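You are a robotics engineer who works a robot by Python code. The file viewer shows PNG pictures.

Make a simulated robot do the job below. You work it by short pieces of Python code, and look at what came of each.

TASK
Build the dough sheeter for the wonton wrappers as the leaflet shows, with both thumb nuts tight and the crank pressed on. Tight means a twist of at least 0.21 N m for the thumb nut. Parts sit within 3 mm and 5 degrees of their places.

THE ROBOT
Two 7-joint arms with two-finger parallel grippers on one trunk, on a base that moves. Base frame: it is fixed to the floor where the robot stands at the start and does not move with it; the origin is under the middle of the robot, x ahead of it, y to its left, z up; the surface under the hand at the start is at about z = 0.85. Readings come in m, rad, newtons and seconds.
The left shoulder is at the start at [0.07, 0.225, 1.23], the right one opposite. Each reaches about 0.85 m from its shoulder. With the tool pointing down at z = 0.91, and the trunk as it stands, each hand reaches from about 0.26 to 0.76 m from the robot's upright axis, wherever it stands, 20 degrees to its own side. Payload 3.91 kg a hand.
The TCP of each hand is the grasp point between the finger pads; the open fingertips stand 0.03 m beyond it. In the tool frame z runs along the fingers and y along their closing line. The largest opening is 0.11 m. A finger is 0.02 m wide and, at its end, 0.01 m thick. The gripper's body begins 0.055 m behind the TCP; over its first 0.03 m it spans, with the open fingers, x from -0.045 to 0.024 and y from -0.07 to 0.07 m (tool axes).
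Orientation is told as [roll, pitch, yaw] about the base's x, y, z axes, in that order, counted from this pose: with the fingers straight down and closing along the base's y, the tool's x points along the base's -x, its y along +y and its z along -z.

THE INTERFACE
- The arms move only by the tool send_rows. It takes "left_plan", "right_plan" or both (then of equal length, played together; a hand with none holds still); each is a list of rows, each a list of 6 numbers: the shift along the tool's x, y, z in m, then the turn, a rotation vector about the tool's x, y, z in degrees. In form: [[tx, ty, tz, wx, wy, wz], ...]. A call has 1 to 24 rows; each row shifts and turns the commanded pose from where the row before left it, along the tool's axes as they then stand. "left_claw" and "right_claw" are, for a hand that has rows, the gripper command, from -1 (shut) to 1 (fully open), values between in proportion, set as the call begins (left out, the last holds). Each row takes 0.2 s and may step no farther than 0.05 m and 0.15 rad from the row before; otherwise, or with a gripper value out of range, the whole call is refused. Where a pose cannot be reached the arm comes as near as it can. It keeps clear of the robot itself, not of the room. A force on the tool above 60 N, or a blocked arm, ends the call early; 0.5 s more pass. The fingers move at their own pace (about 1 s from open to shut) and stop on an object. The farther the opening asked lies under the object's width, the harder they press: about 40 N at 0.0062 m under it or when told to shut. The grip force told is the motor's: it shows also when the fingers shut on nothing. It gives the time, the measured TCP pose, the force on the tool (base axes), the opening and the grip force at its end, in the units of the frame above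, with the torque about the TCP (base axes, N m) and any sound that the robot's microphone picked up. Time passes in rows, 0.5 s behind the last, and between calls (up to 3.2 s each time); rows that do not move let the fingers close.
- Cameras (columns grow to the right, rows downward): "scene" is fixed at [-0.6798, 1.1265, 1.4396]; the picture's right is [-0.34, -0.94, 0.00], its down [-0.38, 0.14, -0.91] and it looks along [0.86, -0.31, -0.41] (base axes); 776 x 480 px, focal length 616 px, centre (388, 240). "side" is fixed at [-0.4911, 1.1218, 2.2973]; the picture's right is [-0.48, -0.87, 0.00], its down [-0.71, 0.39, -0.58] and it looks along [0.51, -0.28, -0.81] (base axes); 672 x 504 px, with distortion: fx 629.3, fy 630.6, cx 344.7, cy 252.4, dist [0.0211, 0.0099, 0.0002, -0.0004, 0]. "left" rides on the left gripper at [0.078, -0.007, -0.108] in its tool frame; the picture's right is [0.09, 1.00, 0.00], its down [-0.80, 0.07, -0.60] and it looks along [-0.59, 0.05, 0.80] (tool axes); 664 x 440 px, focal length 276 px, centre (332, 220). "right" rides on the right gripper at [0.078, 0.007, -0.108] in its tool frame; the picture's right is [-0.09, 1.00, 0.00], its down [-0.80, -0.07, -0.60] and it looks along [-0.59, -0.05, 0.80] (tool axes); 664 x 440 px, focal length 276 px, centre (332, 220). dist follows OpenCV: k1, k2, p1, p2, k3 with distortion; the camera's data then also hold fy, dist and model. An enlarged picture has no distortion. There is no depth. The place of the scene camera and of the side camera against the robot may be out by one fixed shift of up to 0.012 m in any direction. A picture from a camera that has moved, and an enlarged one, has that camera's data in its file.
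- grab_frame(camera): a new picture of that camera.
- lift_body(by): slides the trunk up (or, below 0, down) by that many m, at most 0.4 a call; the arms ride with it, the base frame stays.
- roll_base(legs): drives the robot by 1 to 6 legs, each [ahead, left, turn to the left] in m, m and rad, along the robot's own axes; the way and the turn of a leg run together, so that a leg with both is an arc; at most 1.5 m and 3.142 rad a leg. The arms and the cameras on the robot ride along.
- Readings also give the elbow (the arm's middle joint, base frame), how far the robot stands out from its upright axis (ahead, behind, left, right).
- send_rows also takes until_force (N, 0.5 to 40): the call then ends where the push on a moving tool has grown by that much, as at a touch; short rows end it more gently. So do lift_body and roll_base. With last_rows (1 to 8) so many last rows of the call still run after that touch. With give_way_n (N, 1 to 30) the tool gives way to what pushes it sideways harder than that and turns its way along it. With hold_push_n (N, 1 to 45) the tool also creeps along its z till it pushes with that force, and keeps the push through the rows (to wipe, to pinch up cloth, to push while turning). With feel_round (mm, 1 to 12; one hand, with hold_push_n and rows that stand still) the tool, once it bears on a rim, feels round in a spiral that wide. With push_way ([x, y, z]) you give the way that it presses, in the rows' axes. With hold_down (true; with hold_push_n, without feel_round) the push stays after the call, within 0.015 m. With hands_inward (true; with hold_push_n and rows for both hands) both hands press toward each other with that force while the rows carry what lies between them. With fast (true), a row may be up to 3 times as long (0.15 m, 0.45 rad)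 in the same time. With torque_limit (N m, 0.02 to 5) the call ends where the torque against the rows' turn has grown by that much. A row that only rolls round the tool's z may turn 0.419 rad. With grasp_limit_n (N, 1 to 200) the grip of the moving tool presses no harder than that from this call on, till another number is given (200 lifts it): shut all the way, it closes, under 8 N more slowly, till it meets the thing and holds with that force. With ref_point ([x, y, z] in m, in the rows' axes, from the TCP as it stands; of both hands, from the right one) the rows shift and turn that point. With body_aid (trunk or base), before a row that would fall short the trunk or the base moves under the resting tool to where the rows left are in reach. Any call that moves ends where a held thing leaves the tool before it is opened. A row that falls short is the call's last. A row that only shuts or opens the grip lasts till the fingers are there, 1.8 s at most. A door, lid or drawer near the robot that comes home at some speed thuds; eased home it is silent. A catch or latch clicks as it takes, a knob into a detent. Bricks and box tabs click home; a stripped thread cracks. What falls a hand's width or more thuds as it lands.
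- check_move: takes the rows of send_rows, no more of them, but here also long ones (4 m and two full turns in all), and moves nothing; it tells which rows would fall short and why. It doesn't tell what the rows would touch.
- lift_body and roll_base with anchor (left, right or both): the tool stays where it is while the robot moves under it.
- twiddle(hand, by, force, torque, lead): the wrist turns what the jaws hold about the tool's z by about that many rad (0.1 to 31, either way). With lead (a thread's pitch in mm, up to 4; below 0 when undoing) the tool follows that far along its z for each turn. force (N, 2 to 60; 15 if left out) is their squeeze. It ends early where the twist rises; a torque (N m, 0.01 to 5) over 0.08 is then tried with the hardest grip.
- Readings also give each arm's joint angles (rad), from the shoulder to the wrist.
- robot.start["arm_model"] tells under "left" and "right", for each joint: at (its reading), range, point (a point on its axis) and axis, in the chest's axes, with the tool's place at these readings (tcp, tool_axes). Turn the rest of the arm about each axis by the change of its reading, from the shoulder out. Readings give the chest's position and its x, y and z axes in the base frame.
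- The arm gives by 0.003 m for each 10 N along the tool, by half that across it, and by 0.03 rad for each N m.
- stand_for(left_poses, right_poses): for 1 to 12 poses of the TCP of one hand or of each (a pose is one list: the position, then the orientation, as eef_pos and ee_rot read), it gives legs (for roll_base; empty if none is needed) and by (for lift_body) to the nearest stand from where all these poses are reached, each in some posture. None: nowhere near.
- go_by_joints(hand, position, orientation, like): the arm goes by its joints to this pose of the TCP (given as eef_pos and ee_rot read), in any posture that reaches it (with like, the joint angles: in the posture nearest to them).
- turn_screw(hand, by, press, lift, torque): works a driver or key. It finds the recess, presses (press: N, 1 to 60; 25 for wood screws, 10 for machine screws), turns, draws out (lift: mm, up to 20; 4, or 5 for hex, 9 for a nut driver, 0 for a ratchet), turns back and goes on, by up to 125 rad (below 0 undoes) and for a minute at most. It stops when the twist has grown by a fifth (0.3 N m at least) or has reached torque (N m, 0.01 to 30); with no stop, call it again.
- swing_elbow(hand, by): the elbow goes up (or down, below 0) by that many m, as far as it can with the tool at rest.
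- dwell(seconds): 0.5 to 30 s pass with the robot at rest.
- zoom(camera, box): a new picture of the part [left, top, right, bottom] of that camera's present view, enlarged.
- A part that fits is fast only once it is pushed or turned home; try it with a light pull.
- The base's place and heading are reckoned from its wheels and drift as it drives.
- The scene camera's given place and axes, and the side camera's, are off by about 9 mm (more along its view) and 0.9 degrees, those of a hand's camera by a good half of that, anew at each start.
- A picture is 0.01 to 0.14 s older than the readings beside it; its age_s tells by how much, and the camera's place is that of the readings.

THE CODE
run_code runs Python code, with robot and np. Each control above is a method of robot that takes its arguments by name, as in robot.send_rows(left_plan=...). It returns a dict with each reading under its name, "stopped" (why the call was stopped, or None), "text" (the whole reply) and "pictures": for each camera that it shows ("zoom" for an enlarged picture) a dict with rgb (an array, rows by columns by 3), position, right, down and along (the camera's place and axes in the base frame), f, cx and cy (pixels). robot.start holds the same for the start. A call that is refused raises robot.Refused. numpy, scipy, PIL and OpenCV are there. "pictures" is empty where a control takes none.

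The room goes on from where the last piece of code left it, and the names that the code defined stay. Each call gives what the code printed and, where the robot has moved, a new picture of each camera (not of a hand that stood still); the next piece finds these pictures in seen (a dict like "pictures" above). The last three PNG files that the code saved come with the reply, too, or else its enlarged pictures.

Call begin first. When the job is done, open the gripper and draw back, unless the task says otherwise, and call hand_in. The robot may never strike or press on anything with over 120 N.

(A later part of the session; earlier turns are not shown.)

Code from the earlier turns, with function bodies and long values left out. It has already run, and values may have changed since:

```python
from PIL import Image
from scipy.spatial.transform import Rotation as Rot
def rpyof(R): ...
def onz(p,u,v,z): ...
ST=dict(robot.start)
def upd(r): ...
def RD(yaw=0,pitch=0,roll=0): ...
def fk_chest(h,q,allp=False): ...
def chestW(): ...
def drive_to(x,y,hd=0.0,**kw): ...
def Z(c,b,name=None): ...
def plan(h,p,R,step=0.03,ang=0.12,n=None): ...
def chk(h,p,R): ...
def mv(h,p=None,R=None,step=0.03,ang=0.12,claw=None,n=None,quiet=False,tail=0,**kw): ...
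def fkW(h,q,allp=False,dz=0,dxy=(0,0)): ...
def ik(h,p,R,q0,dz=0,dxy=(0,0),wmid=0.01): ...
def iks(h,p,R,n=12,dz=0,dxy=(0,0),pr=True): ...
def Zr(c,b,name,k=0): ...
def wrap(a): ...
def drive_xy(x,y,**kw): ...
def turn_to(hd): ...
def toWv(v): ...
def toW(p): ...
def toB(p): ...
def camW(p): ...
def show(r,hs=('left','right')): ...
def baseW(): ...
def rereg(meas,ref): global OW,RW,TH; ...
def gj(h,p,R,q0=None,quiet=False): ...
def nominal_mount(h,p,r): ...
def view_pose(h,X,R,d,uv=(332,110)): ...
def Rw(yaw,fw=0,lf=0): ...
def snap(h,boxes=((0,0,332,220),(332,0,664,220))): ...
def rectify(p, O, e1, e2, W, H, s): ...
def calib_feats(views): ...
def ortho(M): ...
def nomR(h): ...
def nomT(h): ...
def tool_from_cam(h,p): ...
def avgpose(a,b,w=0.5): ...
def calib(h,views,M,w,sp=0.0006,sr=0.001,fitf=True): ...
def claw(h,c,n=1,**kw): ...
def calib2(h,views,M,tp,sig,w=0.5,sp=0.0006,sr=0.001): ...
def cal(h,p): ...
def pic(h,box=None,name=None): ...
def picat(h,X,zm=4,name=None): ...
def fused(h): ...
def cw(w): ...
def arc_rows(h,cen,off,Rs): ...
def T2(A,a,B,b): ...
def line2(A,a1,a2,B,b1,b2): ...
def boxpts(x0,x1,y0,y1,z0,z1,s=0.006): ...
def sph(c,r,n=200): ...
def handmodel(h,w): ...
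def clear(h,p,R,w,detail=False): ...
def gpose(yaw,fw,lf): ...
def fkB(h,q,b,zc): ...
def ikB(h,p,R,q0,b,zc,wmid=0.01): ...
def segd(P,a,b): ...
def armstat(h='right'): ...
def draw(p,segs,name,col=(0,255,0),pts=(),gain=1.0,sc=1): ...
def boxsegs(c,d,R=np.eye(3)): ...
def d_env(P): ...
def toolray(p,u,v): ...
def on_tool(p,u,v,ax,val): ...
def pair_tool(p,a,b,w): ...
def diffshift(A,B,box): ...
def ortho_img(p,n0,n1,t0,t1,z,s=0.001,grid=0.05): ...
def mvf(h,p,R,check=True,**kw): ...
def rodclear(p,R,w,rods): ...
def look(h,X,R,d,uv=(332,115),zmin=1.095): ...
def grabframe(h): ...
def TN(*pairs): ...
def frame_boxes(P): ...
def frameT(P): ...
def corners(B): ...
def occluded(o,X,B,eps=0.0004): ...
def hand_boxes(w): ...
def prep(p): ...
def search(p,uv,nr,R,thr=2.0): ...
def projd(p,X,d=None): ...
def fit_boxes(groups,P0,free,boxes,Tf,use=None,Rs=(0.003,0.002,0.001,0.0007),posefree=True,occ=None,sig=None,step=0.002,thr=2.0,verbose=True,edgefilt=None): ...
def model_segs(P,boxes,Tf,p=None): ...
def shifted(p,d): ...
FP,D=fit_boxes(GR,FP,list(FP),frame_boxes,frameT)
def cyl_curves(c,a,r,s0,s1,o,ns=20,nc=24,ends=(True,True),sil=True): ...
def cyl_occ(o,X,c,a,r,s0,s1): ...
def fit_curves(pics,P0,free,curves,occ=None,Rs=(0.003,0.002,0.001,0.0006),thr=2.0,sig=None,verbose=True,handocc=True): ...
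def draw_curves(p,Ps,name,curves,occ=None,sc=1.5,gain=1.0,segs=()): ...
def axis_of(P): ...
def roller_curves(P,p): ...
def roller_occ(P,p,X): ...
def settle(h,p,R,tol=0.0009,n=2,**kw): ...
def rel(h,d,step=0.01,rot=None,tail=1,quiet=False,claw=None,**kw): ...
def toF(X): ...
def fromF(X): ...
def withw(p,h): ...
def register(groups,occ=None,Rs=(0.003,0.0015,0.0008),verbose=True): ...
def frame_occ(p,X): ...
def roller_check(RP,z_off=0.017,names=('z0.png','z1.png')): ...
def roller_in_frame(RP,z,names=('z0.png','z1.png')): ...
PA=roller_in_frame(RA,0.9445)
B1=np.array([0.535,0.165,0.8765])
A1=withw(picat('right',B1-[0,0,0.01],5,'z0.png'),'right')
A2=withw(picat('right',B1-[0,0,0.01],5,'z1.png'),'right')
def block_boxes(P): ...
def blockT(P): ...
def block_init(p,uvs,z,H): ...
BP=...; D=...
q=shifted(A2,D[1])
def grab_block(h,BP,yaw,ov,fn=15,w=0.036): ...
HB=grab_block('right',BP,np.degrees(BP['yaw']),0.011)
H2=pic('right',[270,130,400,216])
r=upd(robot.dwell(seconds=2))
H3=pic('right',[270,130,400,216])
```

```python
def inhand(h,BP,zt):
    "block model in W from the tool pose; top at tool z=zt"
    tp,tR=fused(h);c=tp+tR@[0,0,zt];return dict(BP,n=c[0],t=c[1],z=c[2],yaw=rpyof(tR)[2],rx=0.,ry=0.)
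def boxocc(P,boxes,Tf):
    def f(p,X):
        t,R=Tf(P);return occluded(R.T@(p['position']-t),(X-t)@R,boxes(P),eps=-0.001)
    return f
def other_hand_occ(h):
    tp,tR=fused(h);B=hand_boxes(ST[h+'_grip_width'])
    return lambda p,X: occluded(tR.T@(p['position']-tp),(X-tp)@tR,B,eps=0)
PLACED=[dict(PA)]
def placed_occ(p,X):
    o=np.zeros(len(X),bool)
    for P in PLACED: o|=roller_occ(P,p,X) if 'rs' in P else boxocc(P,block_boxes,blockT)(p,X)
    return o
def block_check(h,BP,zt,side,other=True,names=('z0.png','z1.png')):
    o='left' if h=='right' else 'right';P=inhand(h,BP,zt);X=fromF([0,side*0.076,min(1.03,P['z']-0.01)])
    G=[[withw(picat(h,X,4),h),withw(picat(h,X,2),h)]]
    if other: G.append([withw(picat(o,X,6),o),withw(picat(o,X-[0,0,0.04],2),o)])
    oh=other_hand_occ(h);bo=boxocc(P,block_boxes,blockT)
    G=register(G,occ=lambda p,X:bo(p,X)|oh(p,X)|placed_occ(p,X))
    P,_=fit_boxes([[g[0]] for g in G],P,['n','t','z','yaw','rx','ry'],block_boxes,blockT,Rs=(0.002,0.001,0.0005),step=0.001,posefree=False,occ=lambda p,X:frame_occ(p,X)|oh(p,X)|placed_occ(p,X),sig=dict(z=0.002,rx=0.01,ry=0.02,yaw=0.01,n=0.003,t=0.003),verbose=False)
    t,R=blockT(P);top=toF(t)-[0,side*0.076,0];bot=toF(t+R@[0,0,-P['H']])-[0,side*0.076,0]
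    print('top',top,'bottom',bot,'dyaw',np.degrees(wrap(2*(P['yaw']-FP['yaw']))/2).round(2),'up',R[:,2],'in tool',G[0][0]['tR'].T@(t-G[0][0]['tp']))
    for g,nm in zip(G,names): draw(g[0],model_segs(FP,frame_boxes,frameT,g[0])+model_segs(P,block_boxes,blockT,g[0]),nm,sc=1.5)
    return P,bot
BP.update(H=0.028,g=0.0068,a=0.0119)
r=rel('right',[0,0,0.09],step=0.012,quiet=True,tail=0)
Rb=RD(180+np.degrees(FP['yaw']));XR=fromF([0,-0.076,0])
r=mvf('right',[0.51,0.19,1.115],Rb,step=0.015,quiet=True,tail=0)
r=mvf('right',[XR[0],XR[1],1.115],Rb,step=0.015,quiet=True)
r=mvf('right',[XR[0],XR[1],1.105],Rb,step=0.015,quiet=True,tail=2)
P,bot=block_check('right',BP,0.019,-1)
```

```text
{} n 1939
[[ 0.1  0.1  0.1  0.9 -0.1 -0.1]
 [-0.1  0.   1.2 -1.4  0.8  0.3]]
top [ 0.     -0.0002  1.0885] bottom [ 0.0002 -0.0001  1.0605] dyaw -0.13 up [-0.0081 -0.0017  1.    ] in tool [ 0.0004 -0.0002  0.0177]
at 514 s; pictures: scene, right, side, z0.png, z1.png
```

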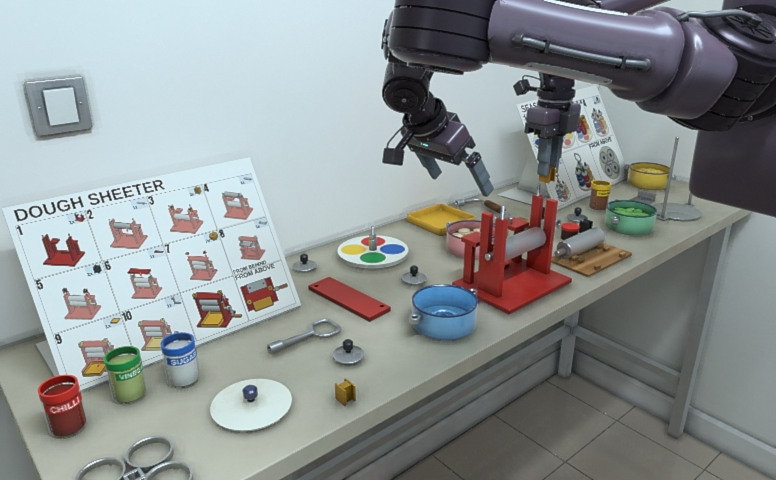

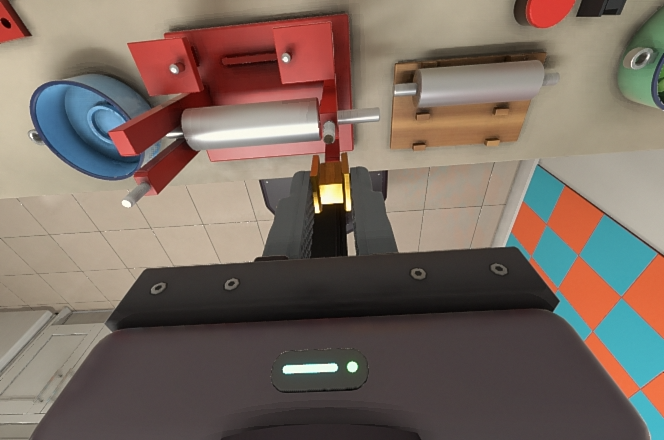

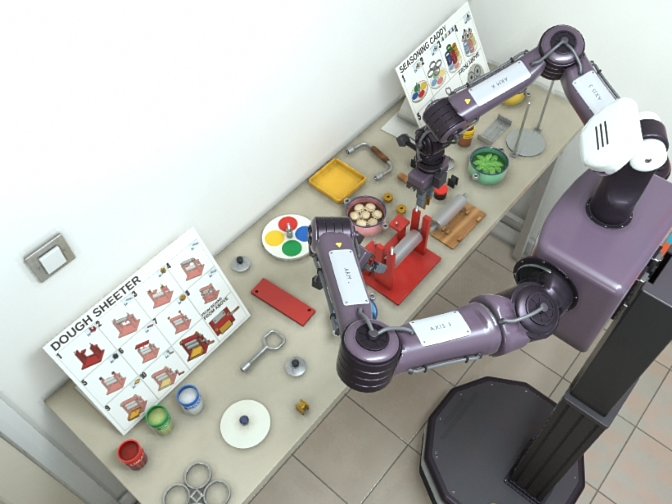

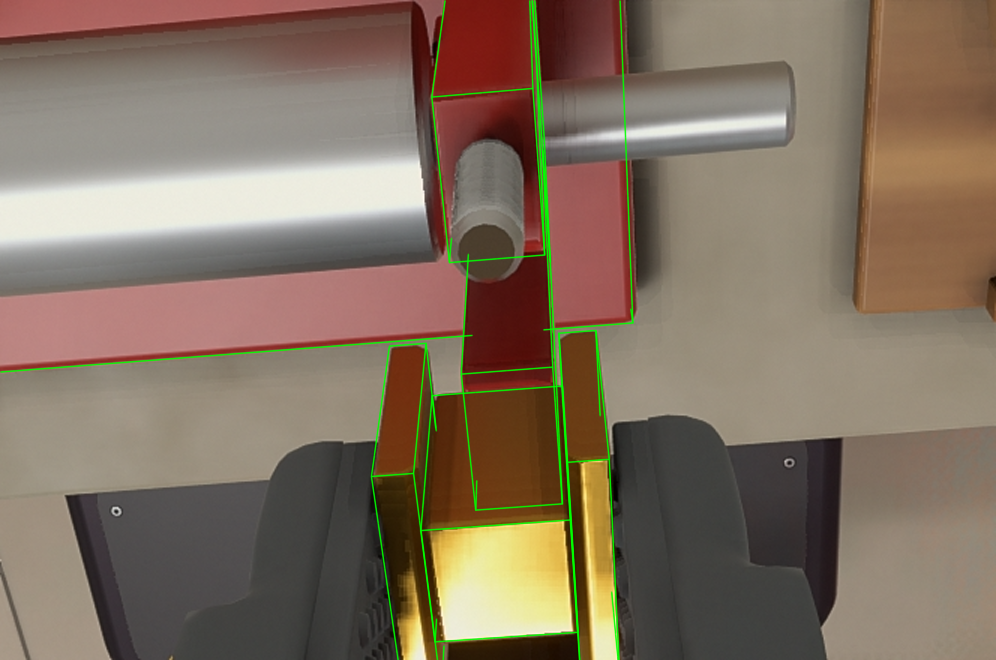

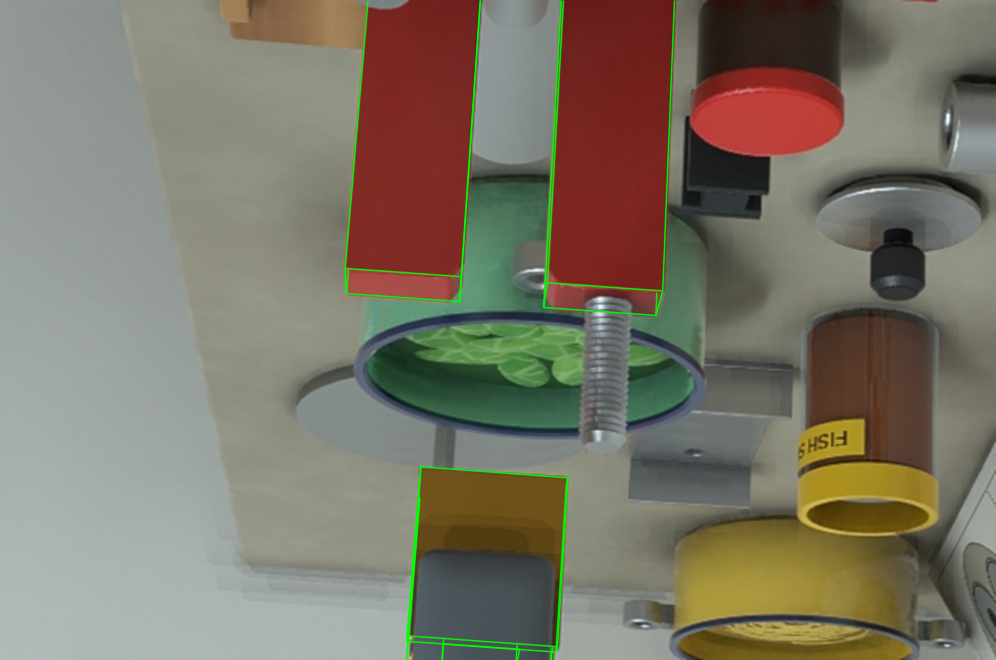

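```python
r=rel('right',[0,0,-0.032],step=0.005,until_force=4,tail=2)
P,bot=block_check('right',BP,0.018,-1)
```

```text
t=516.4 stop=None
 right pW=[0.4655 0.2972 1.0739] rpyW=[  0.06  -0.11 179.97] F=[ 0.8  0.6 -1.2] T=[-0.02 -0.01  0.  ] w=0.0208 g=11.7 q=[ 1.93  0.37 -2.04  1.73 -1.18  0.27 -0.23]
{} n 1519
[[-0.5 -0.2  0.1 -0.3  0.7  0.1]
 [-0.2 -0.1  1.5 -1.8  0.3  0.3]]
top [-0.0012 -0.0009  1.056 ] bottom [-0.0009 -0.0009  1.028 ] dyaw -0.56 up [-0.0083 -0.0007  1.    ] in tool [ 0.0004 -0.0003  0.0176]
at 516 s; pictures: scene, right, side, z0.png, z1.png
```

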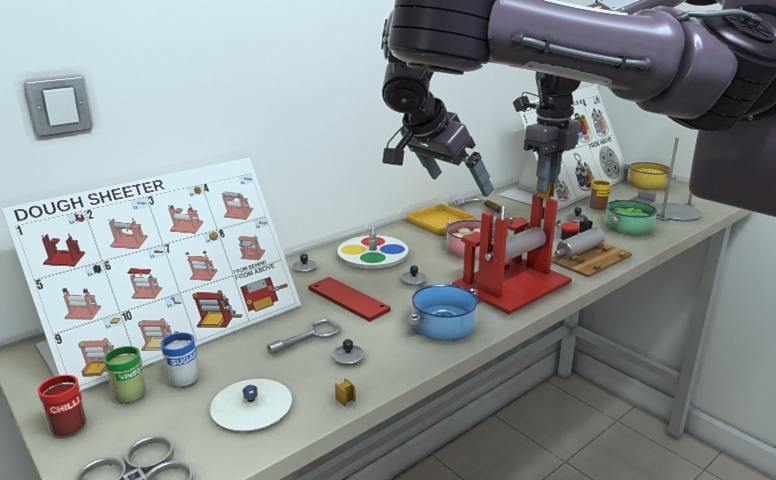

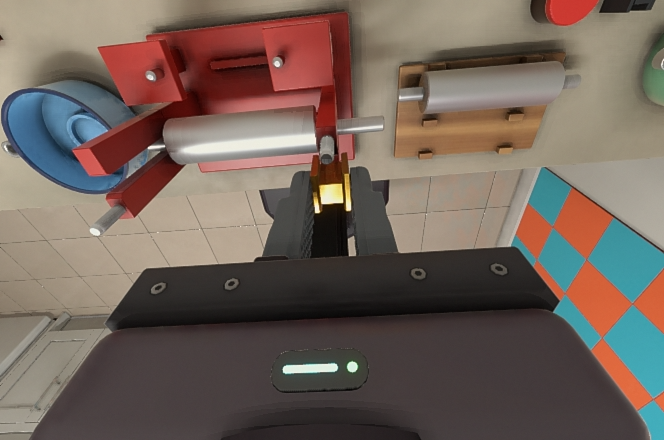

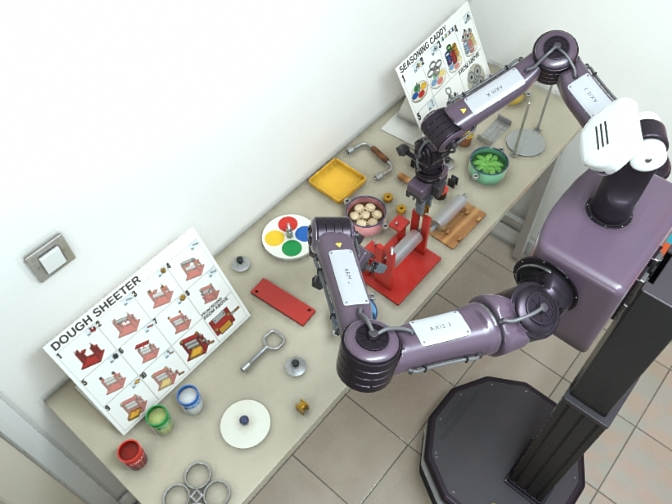

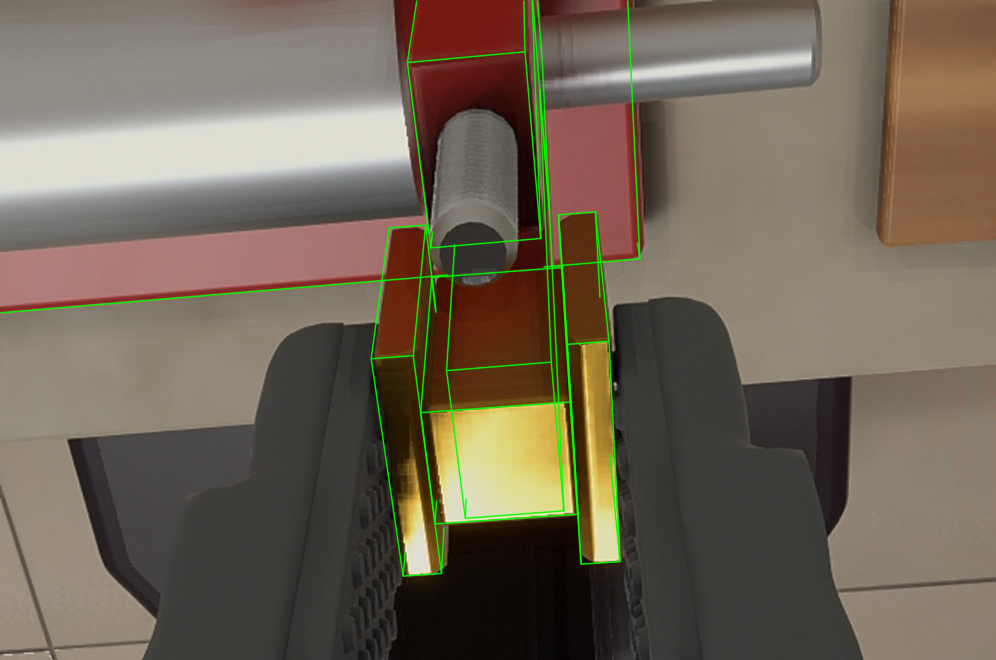

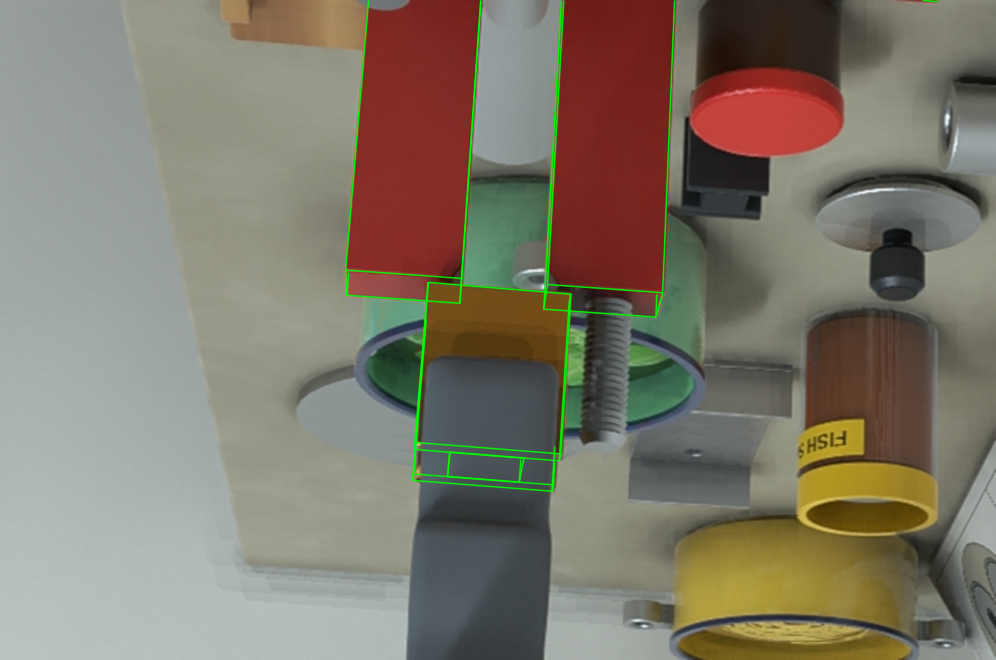

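```python
r=rel('right',[0.001,0.0009,0],rot=[0,0,0.4],quiet=True)
r=rel('right',[0,0,-0.02],step=0.002,until_force=3.5,tail=2)
P,bot=block_check('right',BP,0.018,-1)
```

```text
t=519.8 stop=None
 right pW=[0.466  0.297  1.0528] rpyW=[   0.17    0.   -179.68] F=[-2.5 -0.4 -1.3] T=[-0.03  0.07 -0.04] w=0.0208 g=12.3 q=[ 1.89  0.35 -2.06  1.71 -1.16  0.24 -0.24]
{} n 1406
[[ 0.2 -0.  -0.2  0.2  0.5  0.6]
 [-0.2 -0.1  1.5 -1.6  0.4  0.4]]
top [-0.0001 -0.0004  1.0359] bottom [-0.0001 -0.0003  1.0079] dyaw -0.21 up [-0.0006 -0.0031  1.    ] in tool [ 0.0002 -0.0001  0.0178]
at 520 s; pictures: scene, right, side, z0.png, z1.png
```

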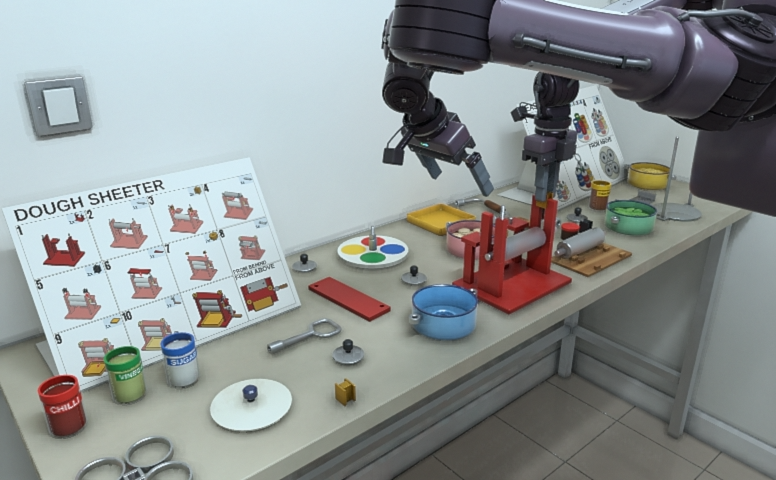

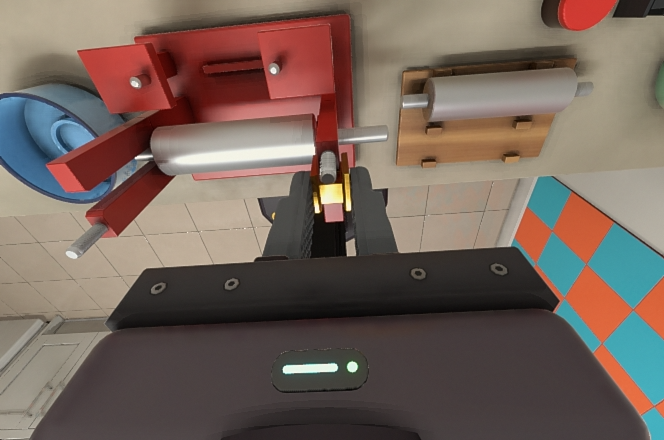

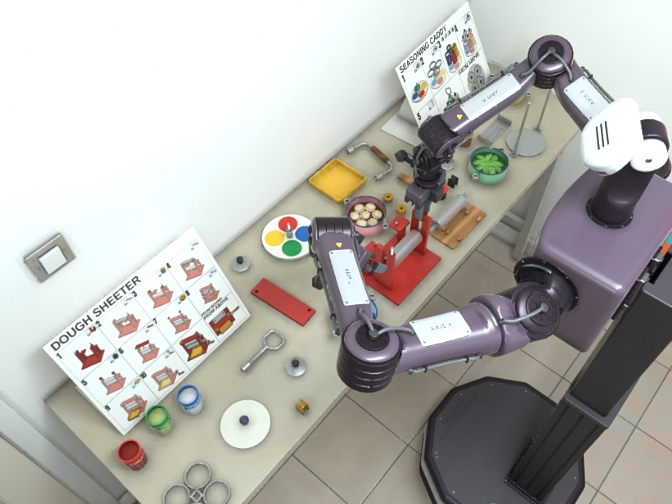

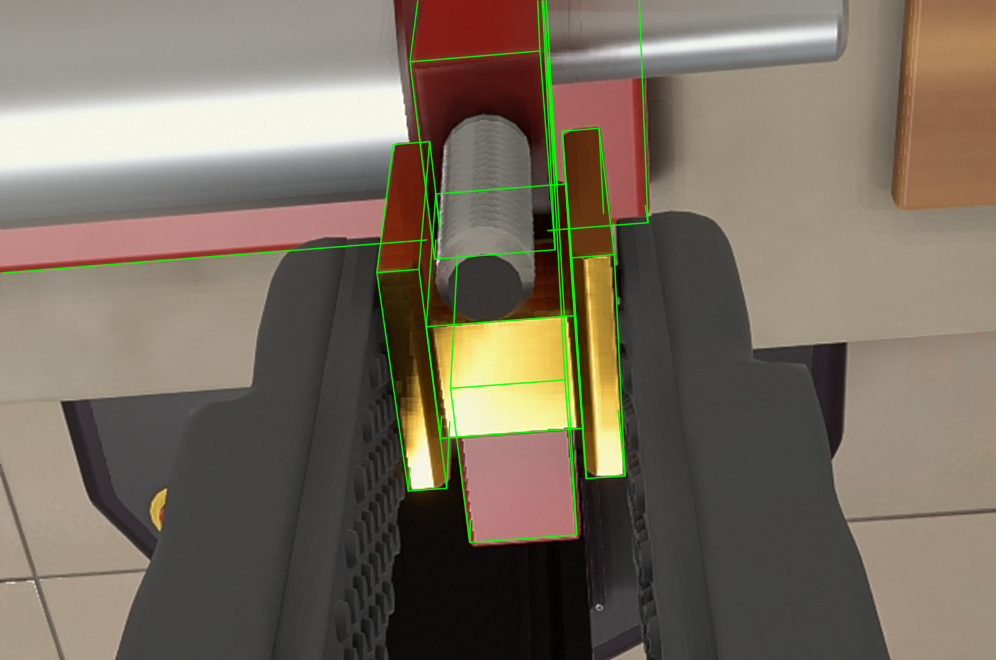

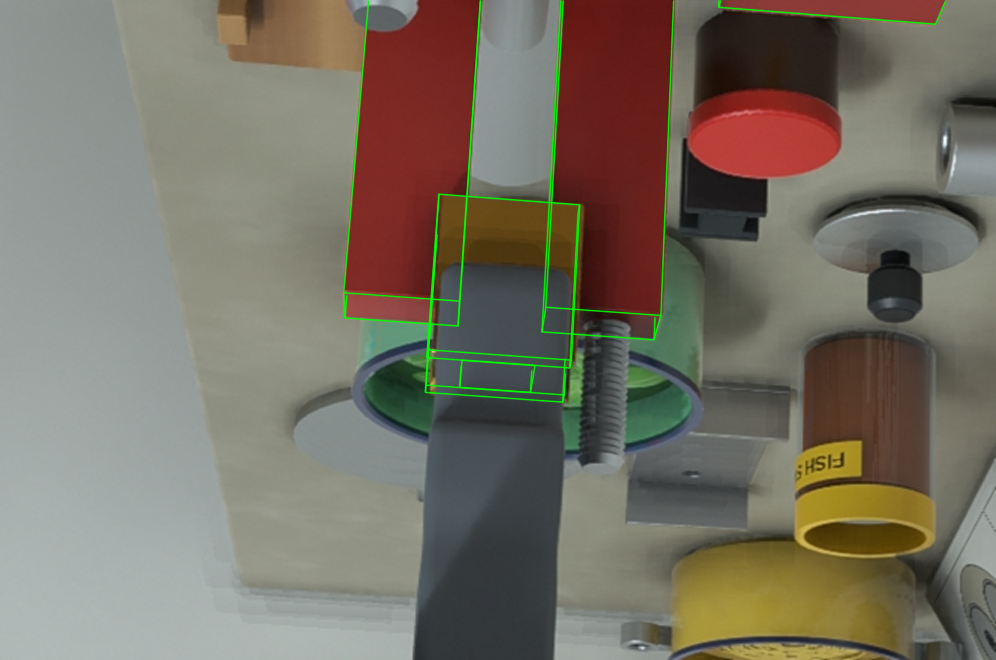

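```python
r=rel('right',[0,0.0003,-0.048],step=0.003,until_force=4,tail=2)
if not r['stopped']: r=rel('right',[0,0,-0.011],step=0.001,until_force=3.5,tail=2)
P,bot=block_check('right',BP,0.018,-1)
```

```text
t=524.6 stop=None
 right pW=[0.4661 0.2971 1.0053] rpyW=[   0.4     0.11 -179.57] F=[-2.1 -0.6 -1.4] T=[0.   0.05 0.04] w=0.0208 g=12.2 q=[ 1.79  0.33 -2.1   1.66 -1.1   0.17 -0.26]
t=527.5 stop=stopped in row 12 (right hand): the force on the tool changed by as much as was asked; the commanded pose now lies on the row's line, as far along as the tool got
 right pW=[0.4662 0.2967 0.9974] rpyW=[  -0.06    0.06 -179.57] F=[ 0.8  1.9 -1.1] T=[ 0.04 -0.02  0.  ] w=0.0208 g=12.7 q=[ 1.77  0.33 -2.11  1.65 -1.08  0.15 -0.26]
 >stopped in row 12 (right hand): the force on the tool changed by as much as was asked; the commanded pose now lies on the row's line, as far along as the tool got
{} n 1494
[[-0.2  0.6  0.1 -1.2 -0.4 -0. ]
 [-0.2 -0.1  1.7 -1.6  0.9  0.5]]
top [0.0002 0.0002 0.9801] bottom [0.0002 0.0002 0.9521] dyaw -0.13 up [-0.0006  0.0003  1.    ] in tool [ 0.0001 -0.0003  0.0181]
at 528 s; pictures: scene, right, side, z0.png, z1.png
```

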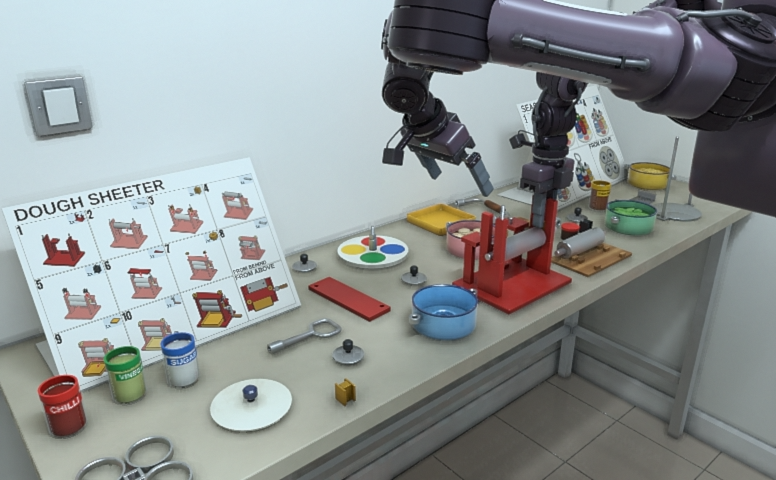

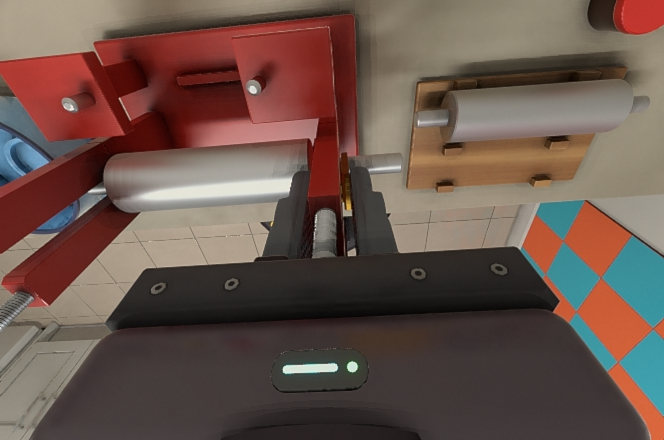

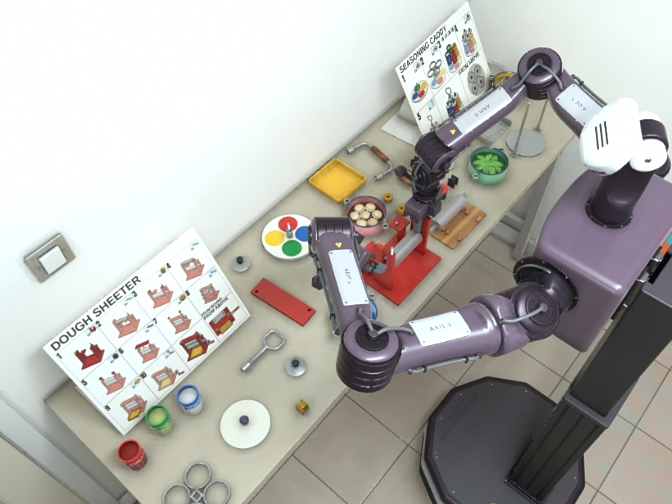

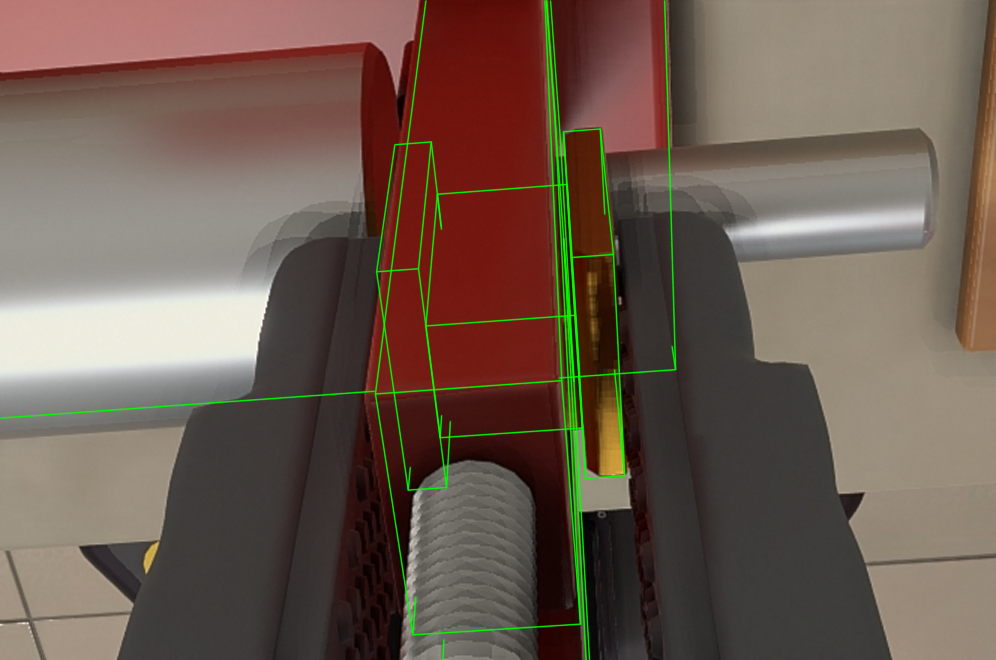

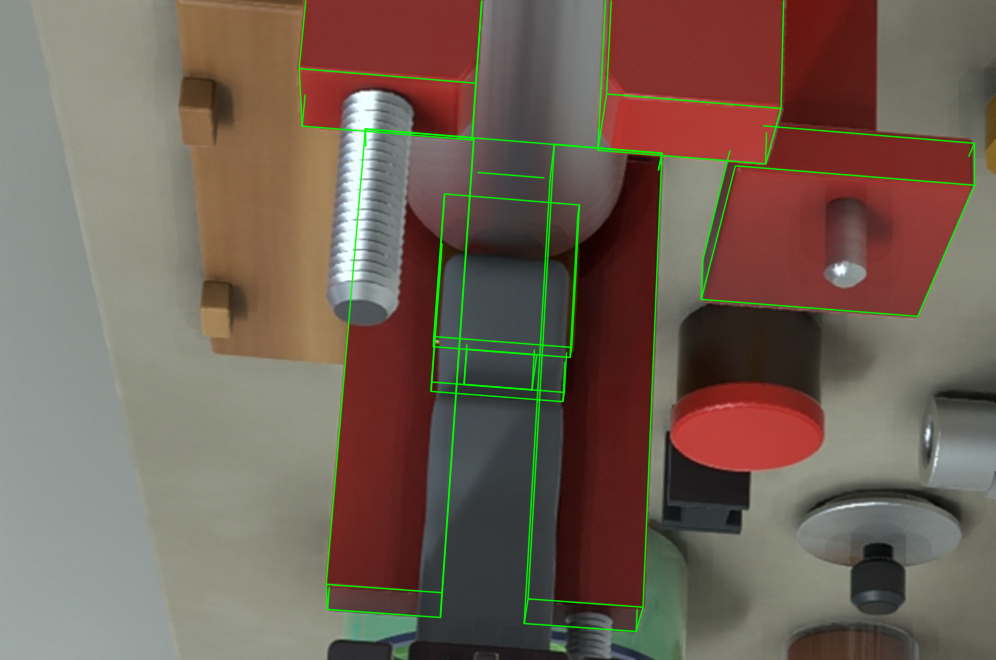

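```python
PLACED.append(dict(P))
r=claw('right',cw(0.034),3)
r=rel('right',[0,0,0.105],step=0.008,until_force=6,quiet=True)
pic('right',[200,40,460,212],'z1.png')
r=mvf('right',[0.46,0.20,1.13],RD(120),quiet=True,tail=0)
B2=np.array([0.395,0.85,0.877])
r=mvf('left',[0.42,0.72,1.1],RD(-60),quiet=True,tail=0,claw=cw(0.05))
look('left',B2,RD(0),0.21,(332,140),zmin=0.95);A2=withw(picat('left',B2-[0,0,0.01],4,'z0.png'),'left');show(ST,('left',))
```

```text
t=541.3 stop=None
 left pW=[0.4011 0.8484 0.9648] rpyW=[-0.11  0.29 -0.23] F=[-0.   0.4 -0.4] T=[0.01 0.   0.05] w=0.0501 g=0.2 q=[ 1.85  1.35 -2.26  1.61 -1.15  0.05  1.82]
at 541 s; pictures: scene, right, left, side, z1.png, z0.png
```

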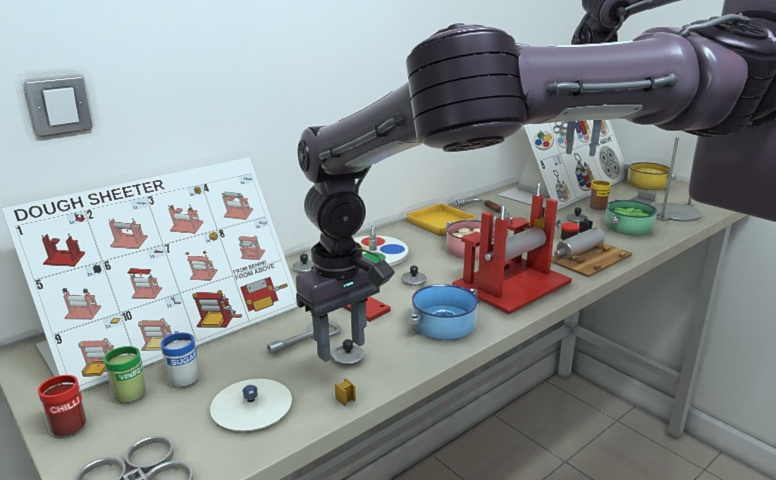

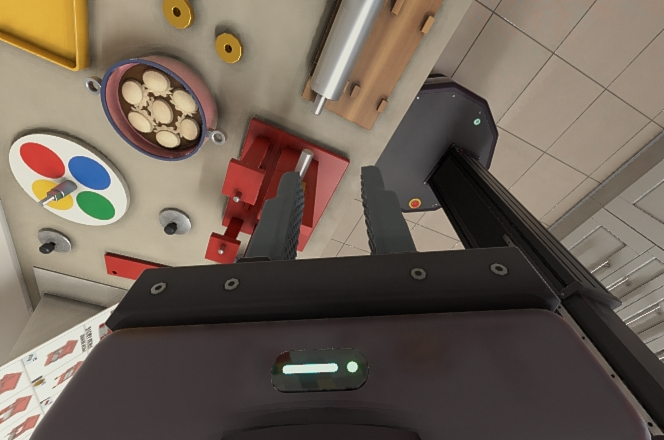

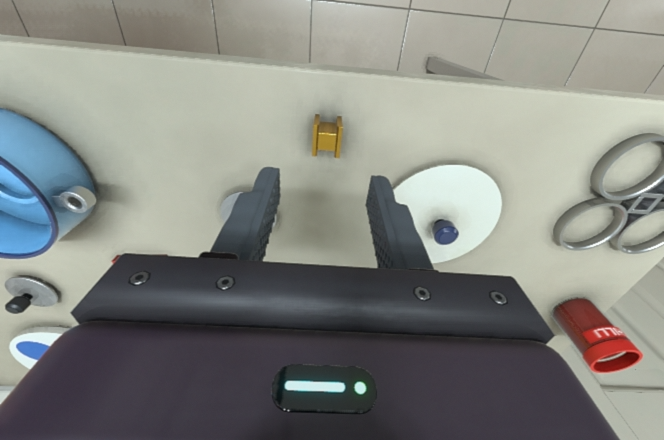

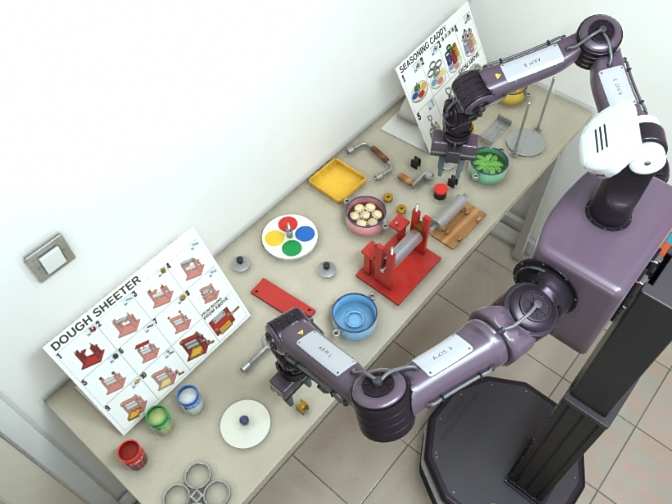

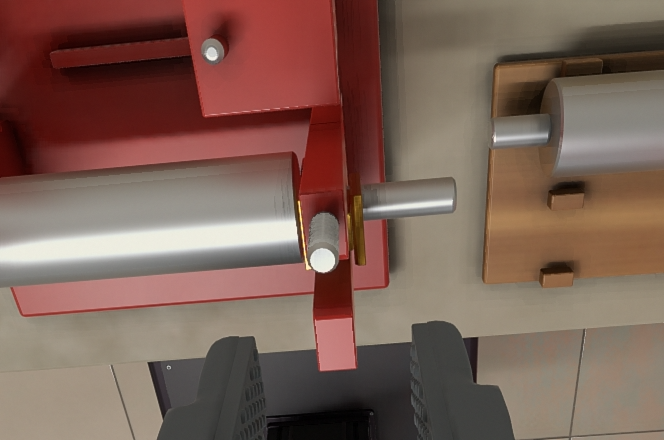

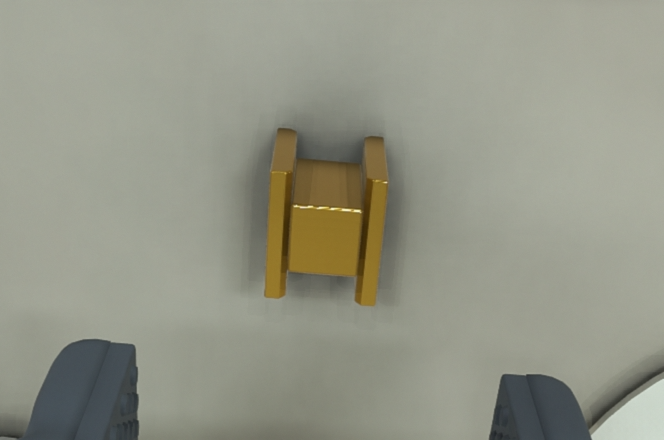

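```python
BL=block_init(A2,[(272,171),(388,181),(265,297),(375,305)],0.8762,0.028);BL.update(a=0.0119,b=0.0106,g=0.0068,wx=0.0061)
r=mvf('left',[BL['n'],BL['t'],0.965],RD(-90),quiet=True,tail=0)
r=mvf('left',[BL['n'],BL['t'],0.965],RD(-179),quiet=True,tail=2)
A3=withw(picat('left',B2-[0,0,0.01],4),'left')
BL,D=fit_boxes([[A2],[A3]],BL,['n','t','z','yaw'],block_boxes,blockT,Rs=(0.002,0.001,0.0005),step=0.001,sig=dict(z=0.002))
HB=grab_block('left',BL,np.degrees(BL['yaw'])-180,0.0105)
```

```text
{'n': 0.3952, 't': 0.8482, 'z': 0.8767, 'yaw': 0.0011} n 404
[[-0.4 -0.1 -0.   0.   0.1  0. ]
 [ 0.4  0.1 -0.   0.  -0.1 -0. ]]
{'n': 0.3957, 't': 0.8484, 'yaw': 0.0026} n 206
move [-0.0005 -0.0019 -0.0304] -0.10974372345402604
t=553.7 stop=None
 left pW=[0.3964 0.8477 0.8971] rpyW=[   0.06   -0.06 -179.8 ] F=[-0.4  0.5  1.3] T=[ 0.02 -0.02  0.01] w=0.0212 g=12.2 q=[ 1.54  1.27 -2.17  1.51 -0.95  0.03 -1.32]
((0, 0), 0.994)
t=557.7 stop=None
 left pW=[0.3957 0.8482 0.914 ] rpyW=[   0.17   -0.   -179.85] F=[ 0.7  0.  -1. ] T=[-0.04  0.02  0.  ] w=0.0212 g=11.7 q=[ 1.58  1.31 -2.14  1.54 -1.    0.02 -1.33]
((-1, 6), 0.8)
at 558 s; pictures: scene, left, side, z1.png
```

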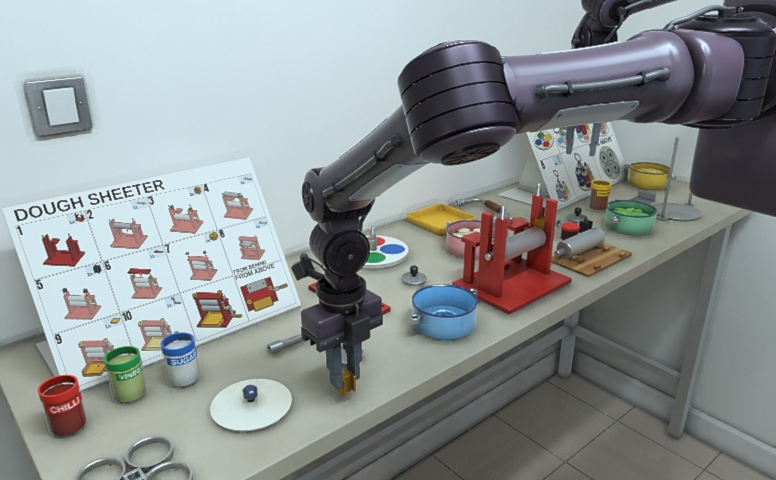

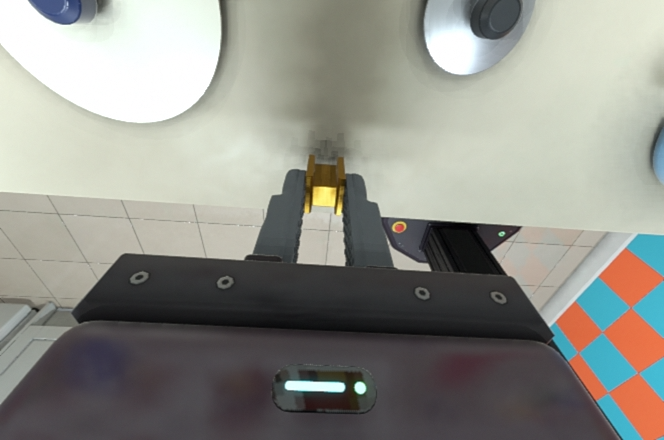

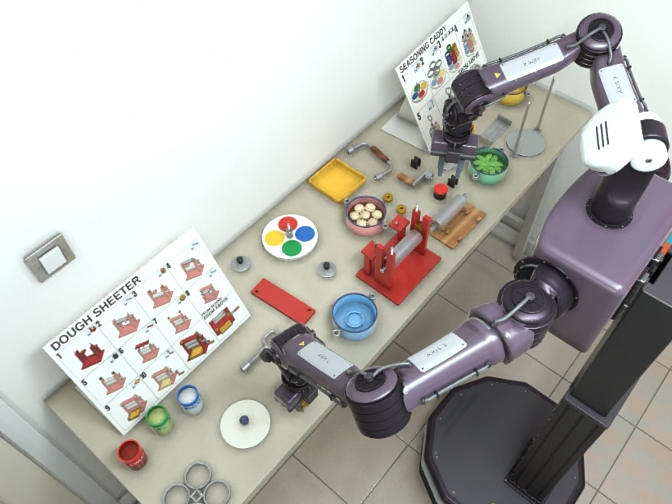

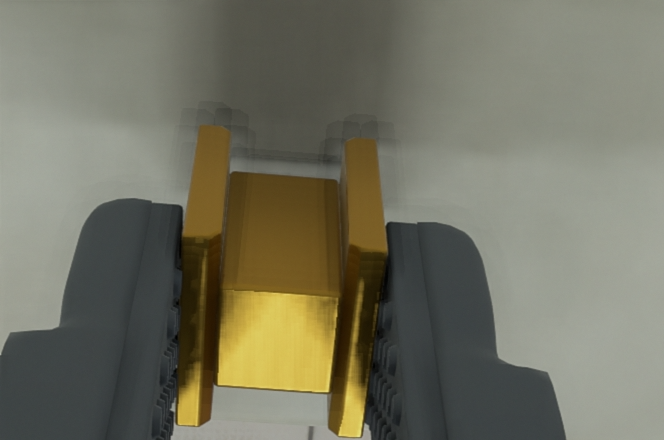

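```python
RbL=RD(-180+np.degrees(FP['yaw']));XL=fromF([0,0.076,0])
r=mvf('left',[0.47,0.80,0.97],RbL,step=0.01,quiet=True,tail=0)
r=mvf('left',[0.47,0.60,1.115],RbL,step=0.015,quiet=True,tail=0)
r=mvf('left',[XL[0],XL[1],1.115],RbL,step=0.015,quiet=True)
look('right',[0.465,0.30,1.0],Rw(90,0,35),0.30,(332,130),zmin=1.0);claw('right',1,3)
r=rel('left',[0,0,-0.02],step=0.005,until_force=4,tail=2)
P,bot=block_check('left',BL,0.0195,1)
```

```text
t=573.7 stop=None
 left pW=[0.4629 0.4474 1.093 ] rpyW=[  -0.11    0.17 -179.51] F=[-0.3  0.  -1.9] T=[0.02 0.02 0.  ] w=0.0212 g=12.0 q=[ 1.98  0.38 -2.04  1.75 -1.2   0.31 -0.23]
{} n 1708
[[-0.4 -0.3  0.7 -2.8  1.3 -0. ]
 [ 0.2  0.5  0.2  0.8  0.6 -0.6]]
top [-0.0024 -0.0017  1.0751] bottom [-0.0022 -0.0016  1.0471] dyaw 0.06 up [-0.0041 -0.0027  1.    ] in tool [0.0003 0.0002 0.0183]
at 574 s; pictures: scene, right, left, side, z0.png, z1.png
```

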